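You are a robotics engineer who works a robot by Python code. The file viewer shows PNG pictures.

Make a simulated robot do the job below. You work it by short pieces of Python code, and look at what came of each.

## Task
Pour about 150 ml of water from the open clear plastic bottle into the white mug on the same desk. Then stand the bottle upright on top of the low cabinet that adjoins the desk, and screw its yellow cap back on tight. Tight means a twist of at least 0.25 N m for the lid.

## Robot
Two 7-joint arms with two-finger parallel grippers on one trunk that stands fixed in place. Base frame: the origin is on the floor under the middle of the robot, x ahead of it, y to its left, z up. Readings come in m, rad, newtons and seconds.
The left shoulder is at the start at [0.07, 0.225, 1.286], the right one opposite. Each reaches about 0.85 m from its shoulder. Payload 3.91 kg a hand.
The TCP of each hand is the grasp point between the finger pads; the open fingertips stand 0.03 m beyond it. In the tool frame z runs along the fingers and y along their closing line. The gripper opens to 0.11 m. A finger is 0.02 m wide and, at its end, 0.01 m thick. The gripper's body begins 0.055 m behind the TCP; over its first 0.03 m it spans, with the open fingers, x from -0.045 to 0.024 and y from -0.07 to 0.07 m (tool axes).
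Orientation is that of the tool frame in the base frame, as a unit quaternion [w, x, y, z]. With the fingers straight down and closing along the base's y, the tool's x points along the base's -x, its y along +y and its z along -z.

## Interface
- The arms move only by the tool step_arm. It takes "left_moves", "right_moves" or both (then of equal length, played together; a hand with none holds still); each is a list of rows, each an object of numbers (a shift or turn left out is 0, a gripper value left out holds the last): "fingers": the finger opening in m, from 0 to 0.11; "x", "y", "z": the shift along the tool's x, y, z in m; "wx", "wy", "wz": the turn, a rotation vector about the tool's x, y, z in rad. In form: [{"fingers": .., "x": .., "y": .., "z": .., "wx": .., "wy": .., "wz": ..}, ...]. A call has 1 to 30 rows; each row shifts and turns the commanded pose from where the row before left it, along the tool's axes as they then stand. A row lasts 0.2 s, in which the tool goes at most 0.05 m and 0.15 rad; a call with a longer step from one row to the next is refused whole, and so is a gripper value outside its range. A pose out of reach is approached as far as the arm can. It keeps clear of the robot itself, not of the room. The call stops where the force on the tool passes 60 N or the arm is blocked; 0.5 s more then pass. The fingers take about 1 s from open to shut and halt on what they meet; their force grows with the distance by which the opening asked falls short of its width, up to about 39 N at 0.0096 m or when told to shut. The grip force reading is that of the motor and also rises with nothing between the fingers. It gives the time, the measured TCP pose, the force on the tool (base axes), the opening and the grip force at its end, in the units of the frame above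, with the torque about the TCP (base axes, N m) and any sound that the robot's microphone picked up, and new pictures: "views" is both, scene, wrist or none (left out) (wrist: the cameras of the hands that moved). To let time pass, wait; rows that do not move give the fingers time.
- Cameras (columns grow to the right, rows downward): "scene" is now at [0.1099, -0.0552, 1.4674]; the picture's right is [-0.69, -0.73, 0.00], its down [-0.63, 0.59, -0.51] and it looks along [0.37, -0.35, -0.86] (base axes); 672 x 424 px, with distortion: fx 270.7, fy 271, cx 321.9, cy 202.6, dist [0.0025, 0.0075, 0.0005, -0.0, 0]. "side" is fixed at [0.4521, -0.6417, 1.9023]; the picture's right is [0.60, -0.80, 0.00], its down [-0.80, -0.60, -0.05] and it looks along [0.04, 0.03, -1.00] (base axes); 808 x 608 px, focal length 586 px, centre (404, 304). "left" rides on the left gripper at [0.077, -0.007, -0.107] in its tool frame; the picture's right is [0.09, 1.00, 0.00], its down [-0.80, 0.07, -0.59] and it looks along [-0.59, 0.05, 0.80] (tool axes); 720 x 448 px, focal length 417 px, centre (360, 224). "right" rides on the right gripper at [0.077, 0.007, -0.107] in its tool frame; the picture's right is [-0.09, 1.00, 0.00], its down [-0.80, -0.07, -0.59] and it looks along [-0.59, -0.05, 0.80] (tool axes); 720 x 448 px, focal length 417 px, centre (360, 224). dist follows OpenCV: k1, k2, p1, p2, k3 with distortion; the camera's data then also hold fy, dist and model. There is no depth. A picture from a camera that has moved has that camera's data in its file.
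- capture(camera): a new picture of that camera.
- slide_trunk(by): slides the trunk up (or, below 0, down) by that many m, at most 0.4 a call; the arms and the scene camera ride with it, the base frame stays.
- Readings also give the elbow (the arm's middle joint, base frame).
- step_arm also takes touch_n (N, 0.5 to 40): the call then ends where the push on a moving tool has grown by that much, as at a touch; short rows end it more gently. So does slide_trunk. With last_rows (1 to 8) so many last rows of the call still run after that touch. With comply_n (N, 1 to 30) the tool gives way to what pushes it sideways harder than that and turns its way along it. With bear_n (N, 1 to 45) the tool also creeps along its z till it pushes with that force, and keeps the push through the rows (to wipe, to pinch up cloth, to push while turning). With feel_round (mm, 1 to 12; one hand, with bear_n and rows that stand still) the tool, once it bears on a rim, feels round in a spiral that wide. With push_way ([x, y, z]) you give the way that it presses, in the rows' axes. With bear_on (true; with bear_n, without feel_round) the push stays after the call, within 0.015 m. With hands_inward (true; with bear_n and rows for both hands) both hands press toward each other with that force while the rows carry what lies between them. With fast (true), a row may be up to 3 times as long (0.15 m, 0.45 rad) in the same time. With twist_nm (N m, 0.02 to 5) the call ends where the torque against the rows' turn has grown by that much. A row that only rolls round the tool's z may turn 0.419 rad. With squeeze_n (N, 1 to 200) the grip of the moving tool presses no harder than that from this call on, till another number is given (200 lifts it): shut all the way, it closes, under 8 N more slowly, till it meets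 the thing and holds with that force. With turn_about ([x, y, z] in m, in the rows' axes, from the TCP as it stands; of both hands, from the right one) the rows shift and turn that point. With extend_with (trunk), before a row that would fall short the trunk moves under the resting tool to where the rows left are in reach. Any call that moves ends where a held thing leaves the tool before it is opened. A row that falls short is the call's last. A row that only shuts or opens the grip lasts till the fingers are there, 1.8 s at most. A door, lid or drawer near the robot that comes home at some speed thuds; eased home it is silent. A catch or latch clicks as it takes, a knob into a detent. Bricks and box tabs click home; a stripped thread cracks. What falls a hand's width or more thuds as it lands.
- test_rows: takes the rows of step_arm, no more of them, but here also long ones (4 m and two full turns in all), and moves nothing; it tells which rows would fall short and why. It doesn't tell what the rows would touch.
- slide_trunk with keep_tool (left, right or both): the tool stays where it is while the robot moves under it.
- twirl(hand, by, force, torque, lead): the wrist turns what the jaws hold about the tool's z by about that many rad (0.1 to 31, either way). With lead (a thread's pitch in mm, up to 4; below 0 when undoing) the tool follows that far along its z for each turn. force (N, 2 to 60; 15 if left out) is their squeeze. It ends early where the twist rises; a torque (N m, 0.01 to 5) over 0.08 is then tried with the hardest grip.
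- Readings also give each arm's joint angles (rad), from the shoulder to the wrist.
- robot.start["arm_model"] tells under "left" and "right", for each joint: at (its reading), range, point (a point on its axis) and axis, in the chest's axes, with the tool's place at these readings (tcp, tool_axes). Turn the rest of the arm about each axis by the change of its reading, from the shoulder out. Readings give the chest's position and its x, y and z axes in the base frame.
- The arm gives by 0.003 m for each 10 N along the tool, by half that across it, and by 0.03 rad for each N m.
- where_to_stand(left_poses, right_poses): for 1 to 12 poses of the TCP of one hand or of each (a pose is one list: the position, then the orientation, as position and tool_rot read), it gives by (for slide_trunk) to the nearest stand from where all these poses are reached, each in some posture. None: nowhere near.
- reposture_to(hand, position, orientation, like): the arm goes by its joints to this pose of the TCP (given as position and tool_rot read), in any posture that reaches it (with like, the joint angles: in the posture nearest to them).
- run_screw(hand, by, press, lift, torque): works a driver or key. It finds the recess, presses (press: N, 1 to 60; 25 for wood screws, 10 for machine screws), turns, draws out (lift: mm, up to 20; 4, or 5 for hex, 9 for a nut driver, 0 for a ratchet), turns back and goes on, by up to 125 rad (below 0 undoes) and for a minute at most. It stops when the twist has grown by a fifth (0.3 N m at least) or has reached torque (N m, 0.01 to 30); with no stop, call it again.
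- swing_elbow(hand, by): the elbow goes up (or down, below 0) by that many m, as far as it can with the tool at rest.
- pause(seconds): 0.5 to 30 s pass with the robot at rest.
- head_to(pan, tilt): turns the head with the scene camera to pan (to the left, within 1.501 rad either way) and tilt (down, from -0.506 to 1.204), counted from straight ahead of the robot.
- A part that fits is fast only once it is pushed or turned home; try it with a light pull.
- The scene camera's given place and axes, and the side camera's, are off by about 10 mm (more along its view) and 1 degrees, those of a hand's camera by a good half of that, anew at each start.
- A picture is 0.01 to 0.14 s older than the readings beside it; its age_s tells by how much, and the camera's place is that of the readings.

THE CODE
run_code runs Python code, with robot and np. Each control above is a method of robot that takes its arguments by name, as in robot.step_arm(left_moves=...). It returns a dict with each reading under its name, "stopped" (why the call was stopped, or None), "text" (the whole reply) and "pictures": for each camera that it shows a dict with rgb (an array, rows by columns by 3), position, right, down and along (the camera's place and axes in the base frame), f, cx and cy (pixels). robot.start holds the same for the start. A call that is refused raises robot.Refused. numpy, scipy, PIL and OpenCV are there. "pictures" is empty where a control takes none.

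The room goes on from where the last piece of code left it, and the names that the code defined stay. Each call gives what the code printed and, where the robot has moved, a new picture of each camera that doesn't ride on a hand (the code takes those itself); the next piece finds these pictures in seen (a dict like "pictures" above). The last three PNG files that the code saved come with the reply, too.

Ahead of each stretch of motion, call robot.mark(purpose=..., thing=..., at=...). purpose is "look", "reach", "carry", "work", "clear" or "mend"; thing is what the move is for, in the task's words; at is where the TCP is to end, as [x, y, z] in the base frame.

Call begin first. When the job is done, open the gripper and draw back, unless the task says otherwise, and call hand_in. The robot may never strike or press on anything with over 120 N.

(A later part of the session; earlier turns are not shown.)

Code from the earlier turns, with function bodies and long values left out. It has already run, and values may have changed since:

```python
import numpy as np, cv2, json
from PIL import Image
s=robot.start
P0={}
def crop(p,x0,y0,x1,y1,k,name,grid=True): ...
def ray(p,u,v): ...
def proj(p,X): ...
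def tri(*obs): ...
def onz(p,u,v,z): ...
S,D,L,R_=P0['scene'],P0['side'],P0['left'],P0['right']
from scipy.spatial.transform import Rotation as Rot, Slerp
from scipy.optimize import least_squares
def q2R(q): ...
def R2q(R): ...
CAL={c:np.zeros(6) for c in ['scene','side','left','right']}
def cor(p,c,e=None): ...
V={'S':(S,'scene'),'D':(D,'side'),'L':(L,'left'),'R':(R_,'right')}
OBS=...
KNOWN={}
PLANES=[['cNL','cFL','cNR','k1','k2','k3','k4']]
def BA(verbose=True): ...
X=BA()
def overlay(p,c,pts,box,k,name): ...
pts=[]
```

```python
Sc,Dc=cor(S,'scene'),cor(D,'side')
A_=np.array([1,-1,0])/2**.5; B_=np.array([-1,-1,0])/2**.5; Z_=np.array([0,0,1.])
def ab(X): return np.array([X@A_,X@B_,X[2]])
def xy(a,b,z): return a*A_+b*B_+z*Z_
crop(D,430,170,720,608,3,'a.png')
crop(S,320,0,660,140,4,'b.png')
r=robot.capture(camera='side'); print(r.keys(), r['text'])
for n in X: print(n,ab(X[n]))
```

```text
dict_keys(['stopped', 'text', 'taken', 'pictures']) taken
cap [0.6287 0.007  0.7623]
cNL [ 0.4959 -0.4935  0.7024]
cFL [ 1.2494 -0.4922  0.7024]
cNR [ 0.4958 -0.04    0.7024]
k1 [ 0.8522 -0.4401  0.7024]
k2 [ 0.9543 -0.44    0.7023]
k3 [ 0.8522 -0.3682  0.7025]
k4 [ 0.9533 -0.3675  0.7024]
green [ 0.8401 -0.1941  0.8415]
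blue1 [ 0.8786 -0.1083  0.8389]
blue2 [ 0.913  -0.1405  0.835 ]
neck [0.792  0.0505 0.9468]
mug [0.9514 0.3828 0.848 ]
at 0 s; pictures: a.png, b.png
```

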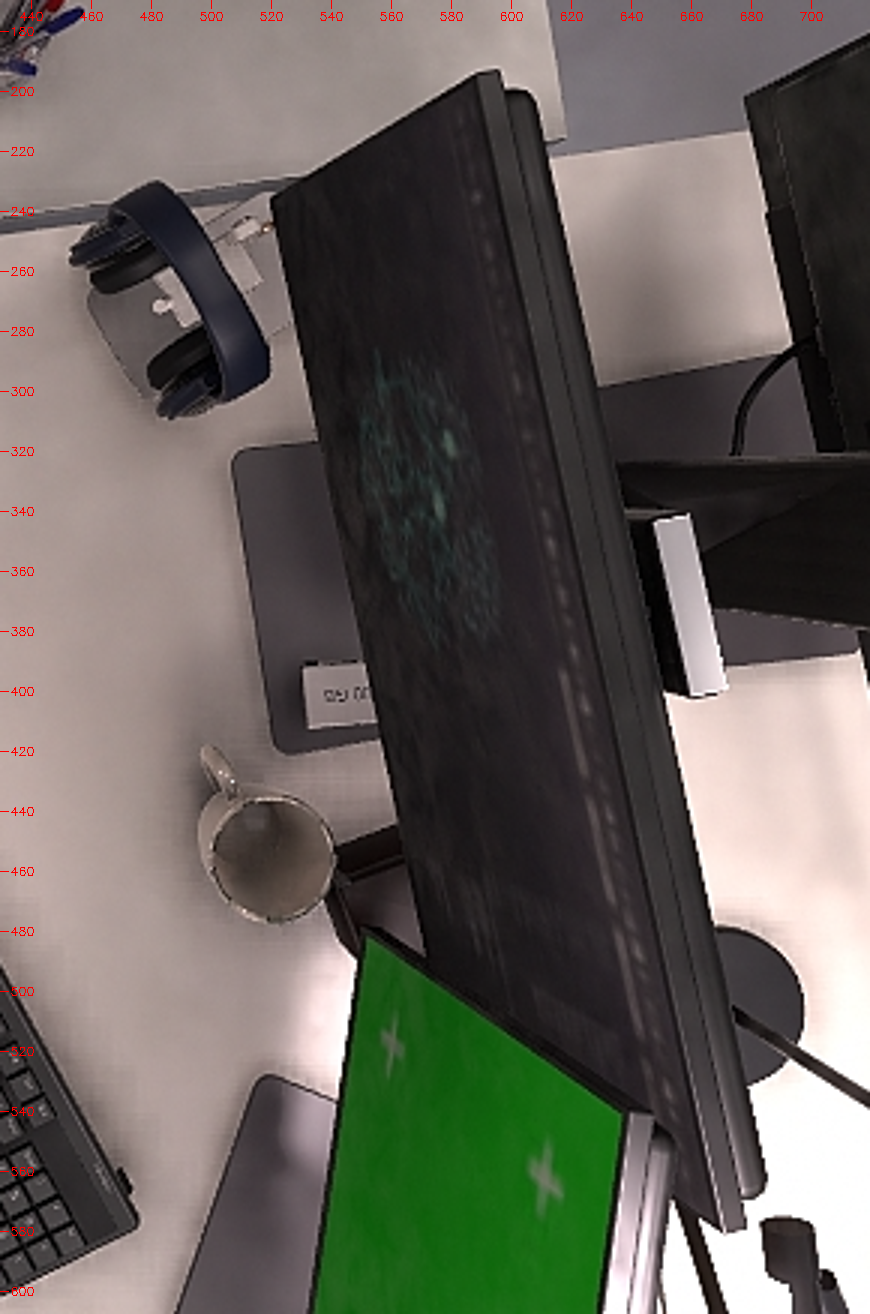

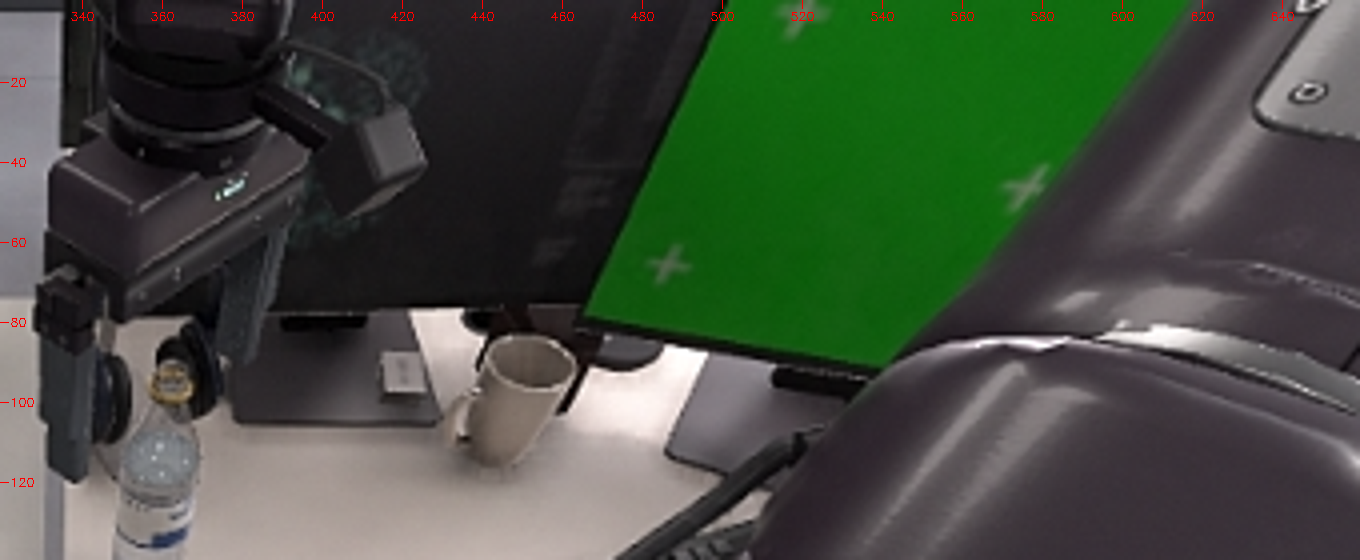

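```python
for n,o in {'g_corner':((465.5,78.5),(551.5,481.5)),'cross1':((486.5,65.5),(560,518)),'cross2':((519.5,3),(611,562.5)),'base1':((428.5,105),(522,420)),'base2':((378.5,104.5),(507,321)),'base3':((486,112.5),(516,528)),'hp':((368,82),(485,305))}.items():
    Xx,e=tri((Sc,*o[0]),(Dc,*o[1])); print(n,ab(Xx),e)
for z in (0.82,0.85,0.88):
    print(z,'mon bottom D',ab(onz(Dc,520,236,z)),ab(onz(Dc,571,485,z)),'S',ab(onz(Sc,390,77.5,z)),ab(onz(Sc,460,75.5,z)))
print('top',ab(onz(Dc,589,193,1.2)),ab(onz(Dc,672,580,1.2)))
print('hp',ab(onz(Dc,453,256,.85)),ab(onz(Dc,483,308,.85)),ab(onz(Dc,519,295,.95)))
print('kb',[ab(onz(Dc,*u,.775)) for u in[(367,379),(307.5,412),(475,577)]])
AM=s['arm_model']
CH0=np.array(s['chest position']); CA=np.array(s['chest axes']).T
def fk(h,q,dz=0,allp=False):
    m=AM[h]; Rr=np.eye(3); t=np.zeros(3); P=[];Ax=[]
    for i in range(7):
        p=np.array(m['point'][i]); a=np.array(m['axis'][i]); a=a/np.linalg.norm(a)
        P.append(Rr@p+t);Ax.append(Rr@a)
        Ri=Rot.from_rotvec(a*(q[i]-m['at'][i])).as_matrix()
        t=t+Rr@(p-Ri@p); Rr=Rr@Ri
    c=CH0+[0,0,dz]
    T=c+CA@(Rr@np.array(m['tcp'])+t); RT=CA@Rr@np.array(m['tool_axes']).T
    if allp: return T,RT,[c+CA@p for p in P],[CA@a for a in Ax]
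    return T,RT
for h in['left','right']:
    T,RT,P,_=fk(h,s[h+'_joint angles'],0,True); print(T,RT,np.array(P))
```

```text
g_corner [0.9965 0.4327 0.8613] [0.0011, 0.0011]
cross1 [0.9906 0.4783 0.9135] [0.0003, 0.0003]
cross2 [1.0133 0.4884 1.0847] [0.0003, 0.0003]
base1 [0.98   0.3354 0.7596] [0.0008, 0.0008]
base2 [0.9788 0.1424 0.7615] [0.0001, 0.0001]
base3 [0.937  0.5377 0.7625] [0.0007, 0.0007]
hp [0.9241 0.0951 0.8953] [0.0141, 0.0141]
0.82 mon bottom D [ 1.0158 -0.0114  0.82  ] [1.04   0.4545 0.82  ] S [1.0606 0.1829 0.82  ] [1.0736 0.4494 0.82  ]
0.85 mon bottom D [ 1.0091 -0.0073  0.85  ] [1.0327 0.4457 0.85  ] S [1.0174 0.1726 0.85  ] [1.0298 0.427  0.85  ]
0.88 mon bottom D [ 1.0024 -0.0033  0.88  ] [1.0253 0.4369 0.88  ] S [0.9742 0.1624 0.88  ] [0.986  0.4045 0.88  ]
top [ 1.0219 -0.0002  1.2   ] [1.0478 0.4685 1.2   ]
hp [0.8835 0.0119 0.85  ] [0.9236 0.1126 0.85  ] [0.9707 0.102  0.95  ]
kb [array([0.694 , 0.2148, 0.775 ]), array([0.5728, 0.2612, 0.775 ]), array([0.8453, 0.6117, 0.775 ])]
[ 0.4985 -0.0949  1.1961] [[-1.      0.0003  0.0024]
 [ 0.0004  1.     -0.0031]
 [-0.0024 -0.0031 -1.    ]] [[ 0.0694  0.1551  1.2858]
 [ 0.0694  0.2251  1.2858]
 [ 0.1405  0.203   1.3364]
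 [ 0.307   0.1335  1.4457]
 [ 0.4486 -0.1145  1.4387]
 [ 0.4981 -0.0944  1.3861]
 [ 0.4982 -0.0946  1.3311]]
[ 0.3769 -0.3998  1.1458] [[-1.      0.0002  0.0025]
 [ 0.0003  1.     -0.    ]
 [-0.0025 -0.     -1.    ]] [[ 0.0694 -0.1549  1.2858]
 [ 0.0694 -0.2249  1.2858]
 [ 0.0724 -0.3046  1.3275]
 [ 0.0993 -0.4888  1.4267]
 [ 0.3582 -0.3705  1.4025]
 [ 0.3764 -0.3997  1.3358]
 [ 0.3765 -0.3997  1.2808]]
at 0 s; pictures: none, as the robot has not moved
```

```python
def Rside(az,pitch,up=True):
    az=np.radians(az);pt=np.radians(pitch)
    z=np.array([np.cos(az)*np.cos(pt),np.sin(az)*np.cos(pt),-np.sin(pt)])
    y=np.array([np.sin(az),-np.cos(az),0])*(1 if up else -1)
    return np.array([np.cross(y,z),y,z]).T
def ik(h,T,RT,q0,dz=0,w=0.02,qref=None):
    lo,hi=np.array(AM[h]['range']).T; qref=np.array(q0) if qref is None else qref
    def f(q):
        t,r=fk(h,q,dz); return np.r_[(t-T)*10,Rot.from_matrix(r@RT.T).as_rotvec()*2,w*(q-qref)]
    so=least_squares(f,np.clip(q0,lo+1e-3,hi-1e-3),bounds=(lo,hi))
    return so.x,np.linalg.norm(so.fun[:6])
def pose(T,RT): return [float(v) for v in T]+R2q(RT)
def row(T0,R0,T1,R1,f=None):
    d=R0.T@(np.array(T1)-T0); w=Rot.from_matrix(R0.T@R1).as_rotvec()
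    r=dict(x=float(d[0]),y=float(d[1]),z=float(d[2]),wx=float(w[0]),wy=float(w[1]),wz=float(w[2]))
    if f is not None: r['fingers']=float(f)
    return r
qr=np.array(s['right_joint angles']);T0=np.array(s['right_position']);R0=q2R(s['right_tool_rot'])
for up in(True,False):
    Rg=Rside(-42,15,up);G=xy(.792,.0505,.835)
    Rp=Rot.from_rotvec(A_*np.radians(85)).as_matrix()@Rg; Tp=xy(.945,.25,.875)
    pre=G-Rg[:,2]*.13+[0,0,.2]
    print(up,'turn',np.degrees(Rot.from_matrix(R0.T@Rg).magnitude()))
    q=qr
    for n,T,RT,dz in[('pre',pre,Rg,0),('g',G,Rg,-.2),('pour',Tp,Rp,-.2)]:
        q,e=ik('right',T,RT,q,dz); print(n,q,round(e,4),ab(fk('right',q,dz,True)[2][3]))
    print(robot.test_rows(right_moves=[row(T0,R0,pre,Rg)]))
    print(robot.where_to_stand(right_poses=[pose(G,Rg),pose(Tp,Rp)]))
```

```text
True turn 146.9384358579922
pre [-0.6864  2.5656 -0.31    2.2365 -0.5316 -1.2342  0.3323] 0.0067 [0.449  0.1075 1.4657]
g [-0.9334  2.5656 -0.3325  1.7682 -0.1577 -0.9803  0.1091] 0.0004 [0.4764 0.0805 1.2182]
pour [-1.1519  1.8388 -0.1277  0.8931  0.7391 -0.3751  0.7537] 0.2567 [0.4686 0.2596 1.0989]
{'stopped': None, 'text': 'every row is in reach', 'every row is in reach': '', 'pictures': {}}
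{'stopped': None, 'text': 'by: -0.4', 'by': -0.4, 'pictures': {}}
False turn 84.52175747661627
pre [-0.567   2.4374 -0.4228  2.2485 -0.147  -1.2525  3.002 ] 0.0019 [0.4456 0.156  1.4643]
g [-0.8641  2.4106 -0.285   1.7699 -0.0609 -0.9923  2.9908] 0.0002 [0.4796 0.1276 1.2137]
pour [ 0.0393  1.2219 -0.2448  0.7578  0.3921  0.2632  2.9501] 0.0017 [0.4229 0.2914 0.9795]
{'stopped': None, 'text': 'every row is in reach', 'every row is in reach': '', 'pictures': {}}
{'stopped': None, 'text': 'by: -0.4', 'by': -0.4, 'pictures': {}}
at 0 s; pictures: scene, side
```

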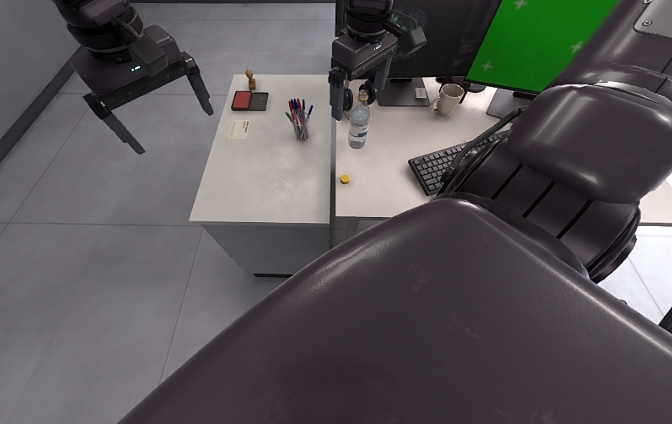

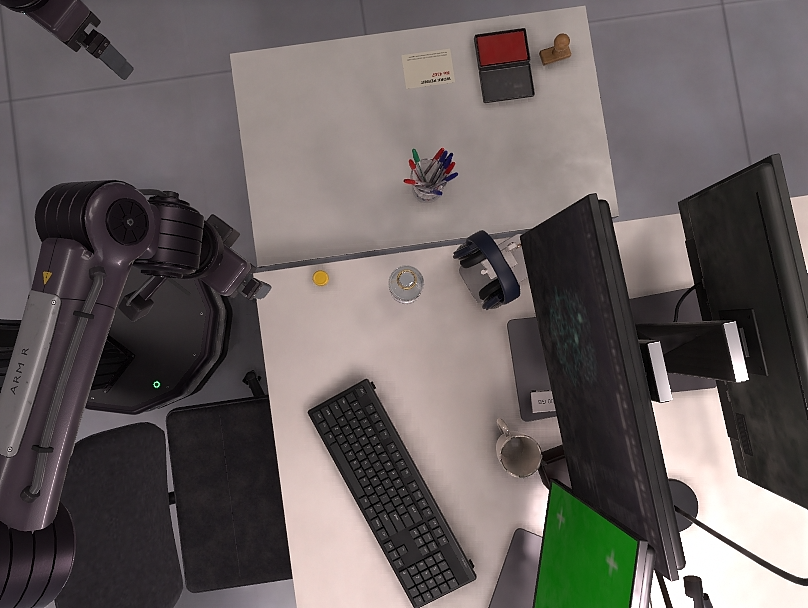

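```python
def Rdown(az):
    # fingers down; camera (tool x) points to azimuth az
    az=np.radians(az); x=np.array([np.cos(az),np.sin(az),0]); z=np.array([0,0,-1.]); return np.array([x,np.cross(z,x),z]).T
def chain(T0,R0,ps):
    rows=[]
    for T,RT in ps: rows.append(row(T0,R0,T,RT)); T0,R0=np.array(T),RT
    return rows
for dz in(.2,.25,.3):
  for pitch in (12,):
    o=np.array([0,0,dz])
    Rg=Rside(-45,pitch);G=xy(.792,.0505,.835)
    pre=G-Rg[:,2]*.13
    tl=lambda t:Rot.from_rotvec(A_*np.radians(t)).as_matrix()@Rg
    Rc=Rside(-8,pitch); C=xy(.62,-.24,.785)
    ps=[(pre,Rg),(G,Rg),(G+[0,0,.06],Rg),(xy(.85,.25,.88),Rg),(xy(.945,.27,.86),tl(55)),(xy(.945,.25,.875),tl(90)),(xy(.945,.27,.86),tl(55)),(xy(.8,.22,.88),Rg),(xy(.68,.0,.88),Rside(-28,pitch)),(C+[0,0,.08],Rc),(C,Rc),(C-Rc[:,2]*.1,Rc),(xy(.54,-.05,.92),Rside(-25,50)),(xy(.629,.007,.86),Rdown(-45)),(xy(.629,.007,.78),Rdown(-45)),(xy(.629,-.05,.97),Rdown(-45)),(xy(.62,-.24,.97),Rdown(-45)),(xy(.62,-.24,.93),Rdown(-45))]
    print(dz,robot.test_rows(right_moves=chain(T0,R0,[(T+o,RT) for T,RT in ps]))['text'])
    if dz==.25:
        q=qr
        for T,RT in ps:
            q,e=ik('right',T,RT,q,-dz,qref=.7*q+.3*np.array([.3,1.2,0,1.3,0,0,0])); print(q,round(e,4),ab(fk('right',q,-dz,True)[2][3]))
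TL0=np.array(s['left_position']);RL0=q2R(s['left_tool_rot'])
for az in(-45,-60,-75):
    for up in (True,False):
        Rl=Rside(az,5,up);C=xy(.62,-.24,.775+.25)
        print(az,up,np.degrees(Rot.from_matrix(RL0.T@Rl).magnitude()),robot.test_rows(left_moves=chain(TL0,RL0,[(C-Rl[:,2]*.15,Rl),(C,Rl)]))['text'])
```

```text
0.2 right hand would fall short: row 5, 6, 7, 11, 12, 17, 18 (row 5: joint 1 at its end (1 is at the shoulder); short by 0.013 m and 0.122 rad; another posture of the arm reaches the last pose; with extend_with the robot looks for a place from which the rows are in reach)
0.25 right hand would fall short: row 12, 17, 18 (row 12: joint 1, 2 at its end (1 is at the shoulder); short by 0.02 m and 0.0 rad; another posture of the arm reaches the last pose; with extend_with the robot looks for a place from which the rows are in reach)
[-0.6465  2.5656 -0.1524  2.2641 -1.0533 -1.1739  0.7221] 0.0011 [0.4431 0.1097 1.2233]
[-0.7841  2.5656 -0.3205  1.835  -0.3169 -0.9793  0.1541] 0.0005 [0.4608 0.0958 1.1981]
[-0.4861  2.4531 -0.3543  1.911  -0.2839 -0.9093 -0.1222] 0.0001 [0.4335 0.1617 1.2279]
[-0.4321  2.2579 -0.9209  1.5756  0.4551 -0.6462 -0.4671] 0.0005 [0.4397 0.2206 1.1923]
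[-0.0938  1.5623 -0.5337  0.9337  0.3947 -0.0283 -0.2448] 0.0005 [0.4314 0.3107 1.0215]
[-0.1753  1.4706 -0.3232  0.9338  0.469   0.0041  0.2055] 0.0004 [0.4274 0.3118 0.9967]
[-0.2123  1.5596 -0.4094  0.9338  0.392  -0.0262 -0.2501] 0.0001 [0.4311 0.311  1.0208]
[-0.1432  2.2368 -1.0073  1.8145  0.4556 -0.7207 -0.7178] 0.0004 [0.4071 0.2593 1.2045]
[-0.238   2.2495 -0.6392  2.2495  0.5736 -0.9864 -1.0966] 0.0007 [0.4194 0.2395 1.206 ]
[ 0.5683  1.0905 -0.931   2.047   0.3908 -0.911  -2.1124] 0.0011 [0.4562 0.2275 0.9134]
[ 0.4666  0.9812 -1.0238  1.8957  0.6286 -0.7518 -2.2633] 0.0006 [0.4418 0.2154 0.8788]
[ 0.1984  1.075  -0.9746  2.2243  0.9728 -0.7704 -2.5741] 0.0009 [0.4188 0.2612 0.8838]
[ 0.1342  0.2337  0.2426  2.5133  0.1059 -2.0071 -2.9923] 0.0265 [0.3016 0.1212 0.7503]
[ 0.285   0.1691  0.5214  2.0278 -0.0002 -2.0071 -2.9017] 0.8194 [0.321  0.0823 0.7585]
[ 0.2401  0.1431  0.5287  1.9108 -0.0008 -2.0071 -2.9014] 0.43 [0.307  0.0857 0.7529]
[ 0.5079  0.2151  0.3665  2.0049 -0.0002 -2.0071 -2.7785] 1.276 [0.3701 0.0483 0.7902]
[ 0.965   0.0668  0.0465  1.3752 -0.0004 -2.0071 -2.4372] 0.9039 [ 0.4049 -0.0573  0.8819]
[ 0.8791  0.0626  0.0521  1.4121 -0.0006 -2.0071 -2.437 ] 0.758 [ 0.3941 -0.0481  0.8603]
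0.3 right hand would fall short: row 13, 17, 18 (row 13: the arm can't take that pose from this posture; short by 0.135 m and 0.559 rad; another posture of the arm reaches the last pose; with extend_with the robot looks for a place from which the rows are in reach)
-45 True 147.14906399958892 left hand would fall short: row 1, 2 (row 1: joint 5, 7 at its end (1 is at the shoulder); short by 0.146 m and 2.234 rad; another posture of the arm reaches the last pose; with extend_with the robot looks for a place from which the rows are in reach)
-45 False 94.09158262408644 every row is in reach
-60 True 136.6645193620075 left hand would fall short: row 1, 2 (row 1: joint 5, 7 at its end (1 is at the shoulder); short by 0.134 m and 1.937 rad; another posture of the arm reaches the last pose; with extend_with the robot looks for a place from which the rows are in reach)
-60 False 100.58949043063475 every row is in reach
-75 True 126.59451470603358 left hand would fall short: row 1, 2 (row 1: joint 5, 7 at its end (1 is at the shoulder); short by 0.125 m and 1.606 rad; another posture of the arm reaches the last pose; with extend_with the robot looks for a place from which the rows are in reach)
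-75 False 108.34704535185257 every row is in reach
at 0 s; pictures: scene, side
```

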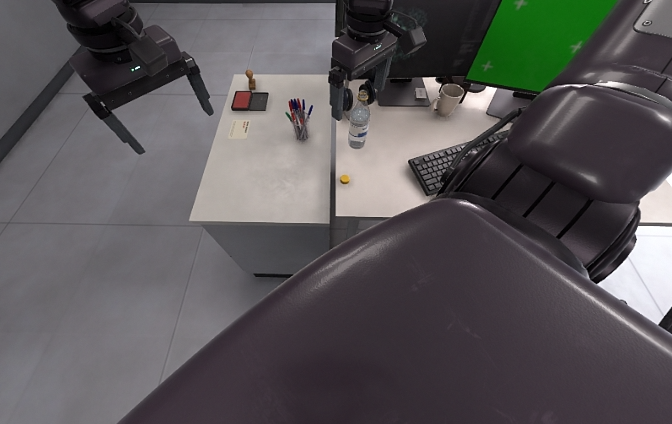

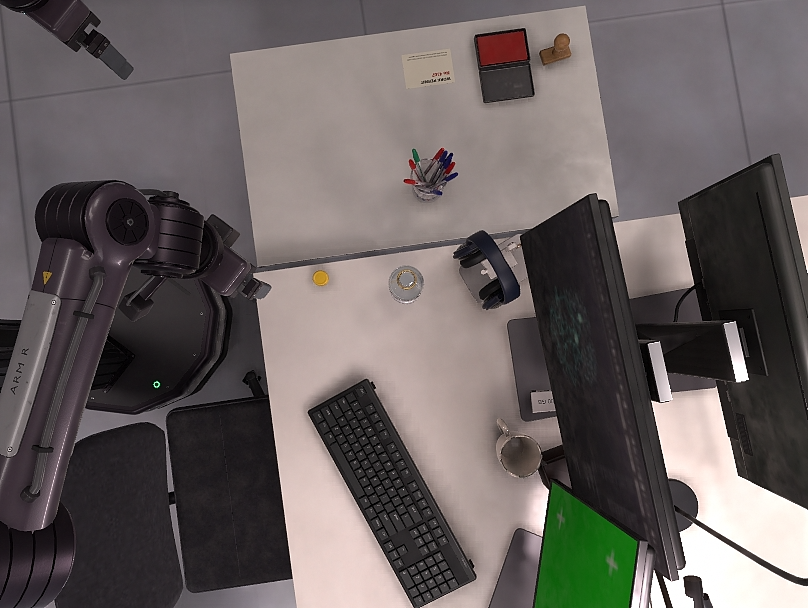

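```python
def ok(t): return 'OK' if t.startswith('every') else t[t.find('row'):][:75]
for a,b in[(.58,-.14),(.58,-.19),(.58,-.24)]:
  for dz in(.12,.18,.25):
    o=np.array([0,0,dz]); C=xy(a,b,.785)
    Rl=Rside(-50,25,False)
    t1=robot.test_rows(left_moves=chain(TL0,RL0,[(C+o-Rl[:,2]*.15,Rl),(C+o-Rl[:,2]*.01,Rl)]))['text']
    t2=robot.test_rows(right_moves=chain(T0,R0,[(xy(.629,.007,.78)+o,Rdown(-90)),(xy(a,b,.96)+o,Rdown(-45)),(xy(a,b,.92)+o,Rdown(-45))]))['text']
    print(a,b,dz,'L',ok(t1),'| R',ok(t2))
```

```text
0.58 -0.14 0.12 L OK | R OK
0.58 -0.14 0.18 L OK | R OK
0.58 -0.14 0.25 L OK | R OK
0.58 -0.19 0.12 L OK | R OK
0.58 -0.19 0.18 L OK | R OK
0.58 -0.19 0.25 L OK | R row 2 (row 2: joint 2, 5 at its end (1 is at the shoulder); short by 0.008 
0.58 -0.24 0.12 L OK | R row 2, 3 (row 2: joint 1, 2 at its end (1 is at the shoulder); short by 0.0
0.58 -0.24 0.18 L OK | R row 2, 3 (row 2: joint 2, 5 at its end (1 is at the shoulder); short by 0.0
0.58 -0.24 0.25 L OK | R row 2, 3 (row 2: joint 2, 5 at its end (1 is at the shoulder); short by 0.0
at 0 s; pictures: scene, side
```

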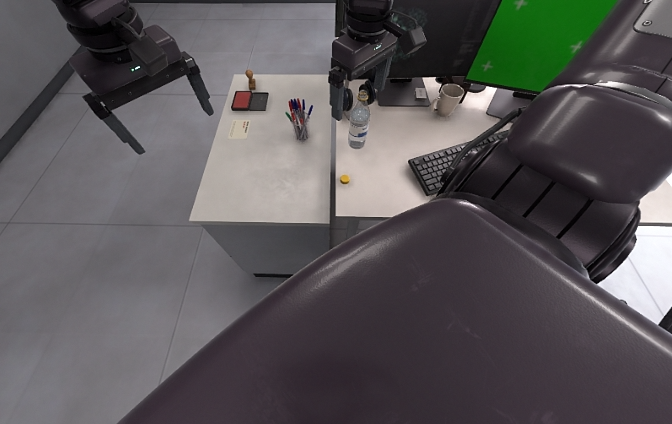

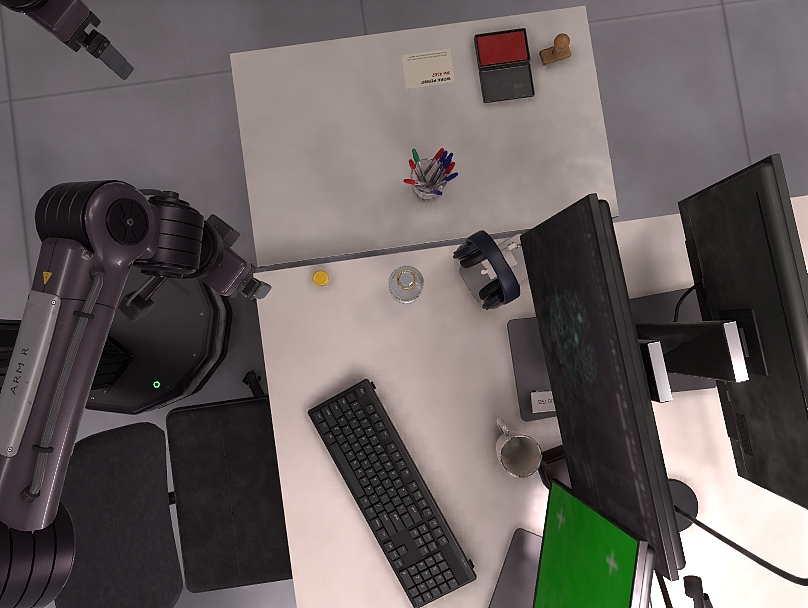

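```python
from scipy.interpolate import CubicSpline, PchipInterpolator
from scipy.spatial.transform import RotationSpline
last=dict(s)
def cur(h): return np.array(last[h+'_position']),q2R(last[h+'_tool_rot'])
def upd(r,show=('right',)):
    last.update({k:v for k,v in r.items() if k!='pictures'})
    for h in show:
        print(h,'t',r['time'],'stop',r['stopped'],'ab',ab(np.array(r[h+'_position'])),'F',r[h+'_force'],'M',r[h+'_moment'],'gap',r[h+'_finger_gap'],r[h+'_grip_force'],'q',r[h+'_joint angles'],'elb',ab(np.array(r[h+'_elbow'])))
    ex={k:v for k,v in r.items() if k not in s}
    if ex: print(ex)
    return r
def sample(ps,vl=.04,va=.13,n=None,ease=True):
    T=np.array([p[0] for p in ps]); Rs=Rot.from_matrix([p[1] for p in ps])
    d=[max(np.linalg.norm(T[i+1]-T[i])/vl,(Rs[i].inv()*Rs[i+1]).magnitude()/va,1e-3) for i in range(len(T)-1)]
    t=np.r_[0,np.cumsum(d)]
    fT=PchipInterpolator(t,T); fR=Slerp(t,Rs)
    tt=np.linspace(0,t[-1],400); TT=fT(tt); RR=fR(tt)
    ds=np.maximum(np.linalg.norm(np.diff(TT,axis=0),axis=1)/vl,(RR[:-1].inv()*RR[1:]).magnitude()/va)
    ss=np.r_[0,np.cumsum(ds+1e-9)]
    if n is None: n=int(np.ceil(ss[-1]+(1.7 if ease else 0)))
    w=np.ones(n)
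    if ease and n>=3:
        w[0]=w[-1]=.4
        if n>=5: w[1]=w[-2]=.75
    u=np.clip(np.interp(np.cumsum(w)/w.sum()*ss[-1],ss,tt),0,t[-1])
    return [(fT(x),fR(x).as_matrix()) for x in u]
def plan(h,ps,f=None,start=None,**k):
    st=cur(h) if start is None else start
    rows=chain(*st,sample([st]+list(ps),**k))
    if f is not None:
        for r in rows: r['fingers']=f
    return rows
def mark(p,t,at): robot.mark(purpose=p,thing=t,at=[float(v) for v in at])
def snap(c): return robot.capture(camera=c)['pictures'][c]
PITCH=15
Rg=Rside(-45,PITCH);G=xy(.792,.0505,.84)
pre=G-Rg[:,2]*.12
rows=plan('right',[(pre+[0,0,.27],Rg)],va=.14)
t=robot.test_rows(right_moves=rows)['text'];print(len(rows),t)
if t.startswith('every'):
    mark('reach','open clear plastic bottle',pre)
    r=upd(robot.step_arm(right_moves=rows,views='wrist')); R1=r['pictures']['right']
    Image.fromarray(R1['rgb']).save('a.png')
```

```text
20 every row is in reach
right t 5.3 stop None ab [0.6751 0.0496 1.1416] F [-0.4, -0.1, -0.2] M [0.02, 0.02, 0.01] gap 0.1098 0.0 q [-0.272, 2.438, -0.314, 2.323, -0.71, -1.079, 0.168] elb [0.4043 0.194  1.4981]
{"right joints allow a turn about the tool's z of": [5.061, -3.316]}
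at 5 s; pictures: scene, side, a.png
```

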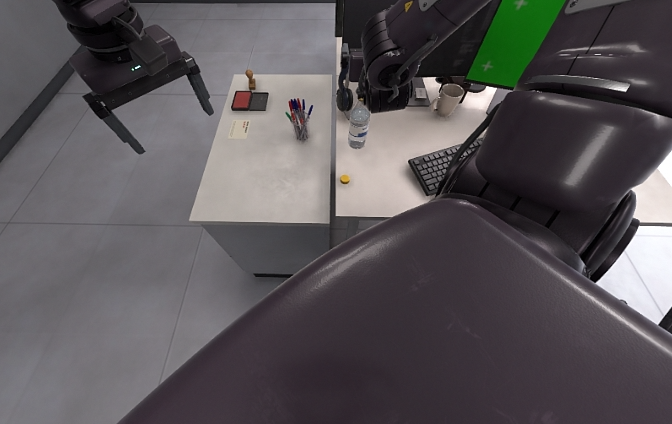

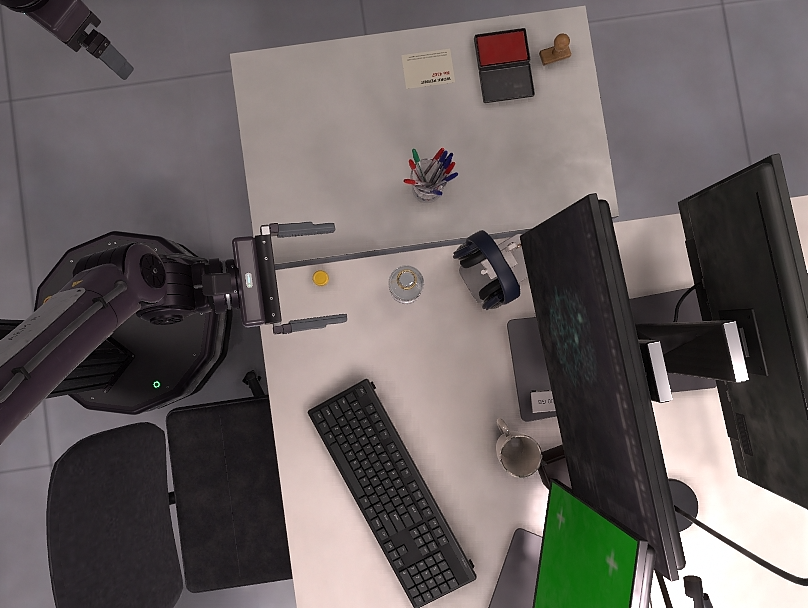

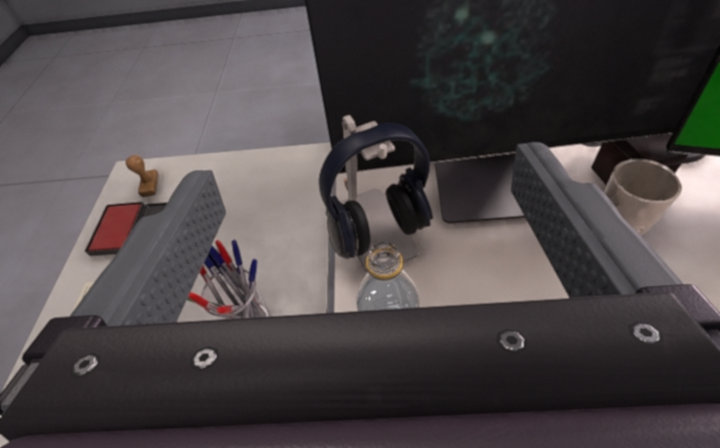

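```python
D1=seen['side']; ST1=cur('right')
r=upd(robot.slide_trunk(by=-.15)); R2=snap('right')
Image.fromarray(R2['rgb']).save('a.png')
crop(R2,300,60,460,310,5,'b.png')
crop(R1,560,120,720,250,7,'c.png')
```

```text
right t 7.7 stop None ab [0.6742 0.0506 0.994 ] F [0.5, 0.6, -0.5] M [0.02, 0.0, 0.02] gap 0.1098 0.1 q [-0.267, 2.44, -0.319, 2.323, -0.7, -1.073, 0.155] elb [0.4053 0.1952 1.3467]
at 8 s; pictures: scene, side, a.png, b.png, c.png
```

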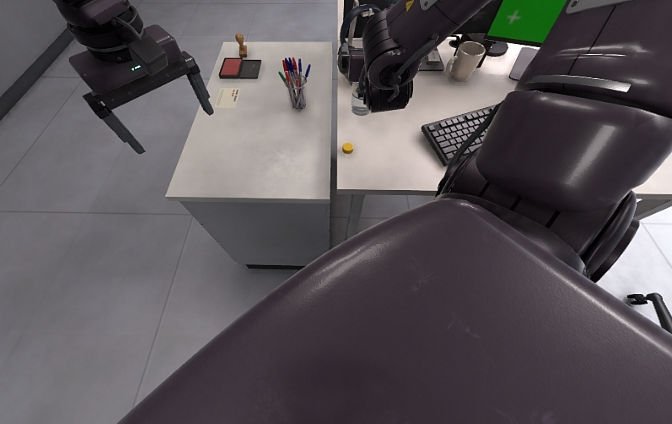

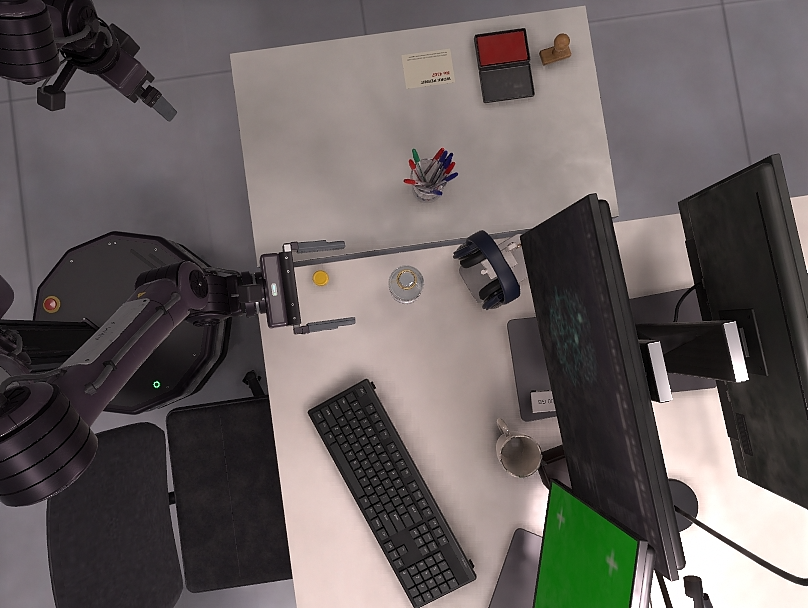

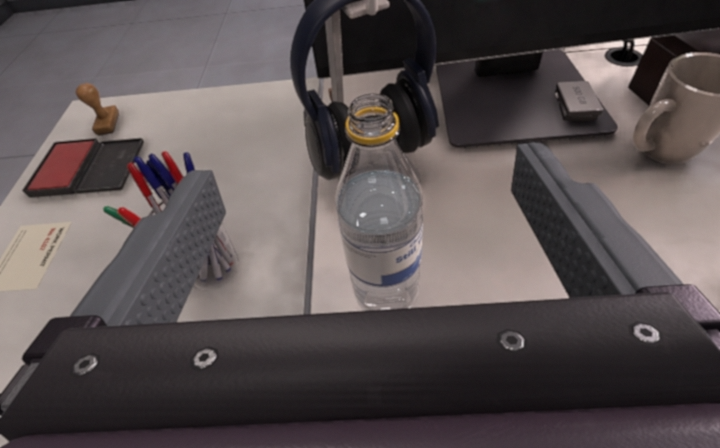

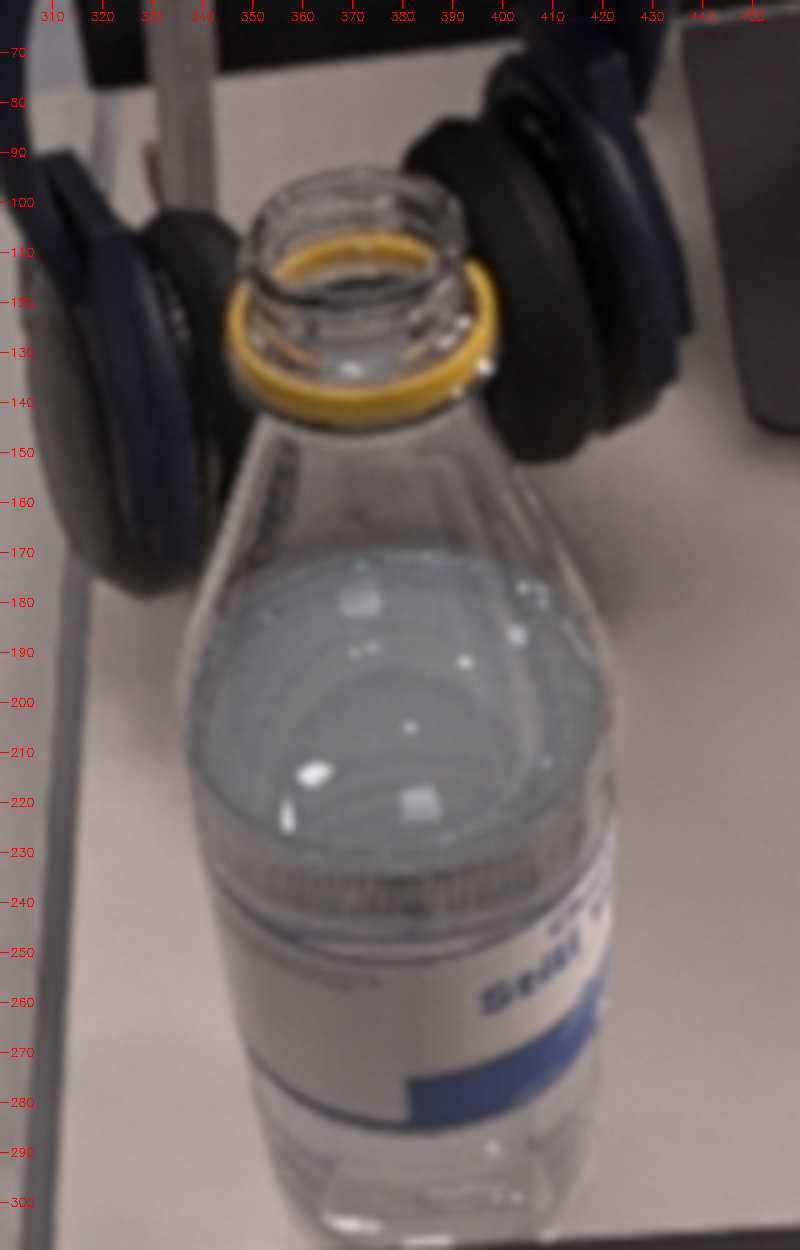

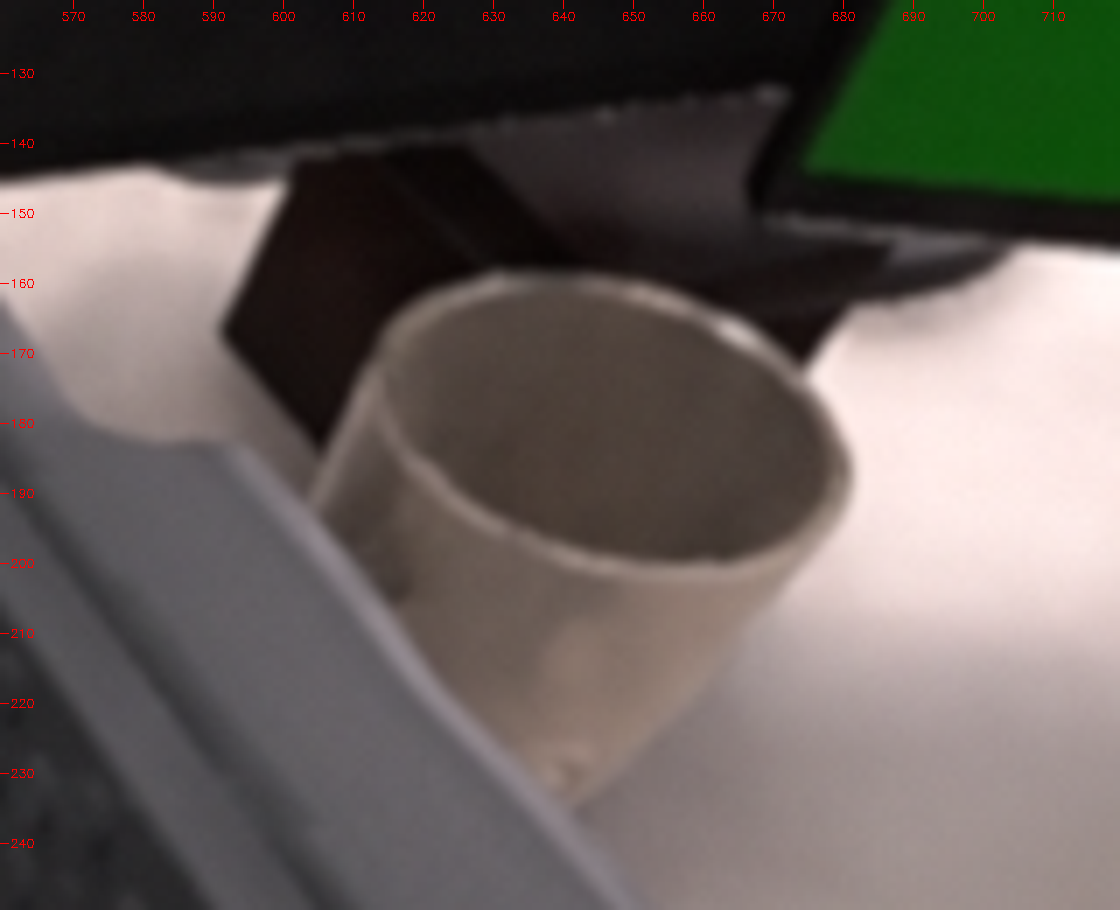

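```python
S2=seen['scene'];D2=seen['side'];ST2=cur('right')
crop(R1,80,130,470,330,4,'a.png')
crop(R2,0,60,240,310,5,'b.png')
crop(D2,220,220,440,350,6,'c.png')
```

```text
at 8 s; pictures: a.png, b.png, c.png
```

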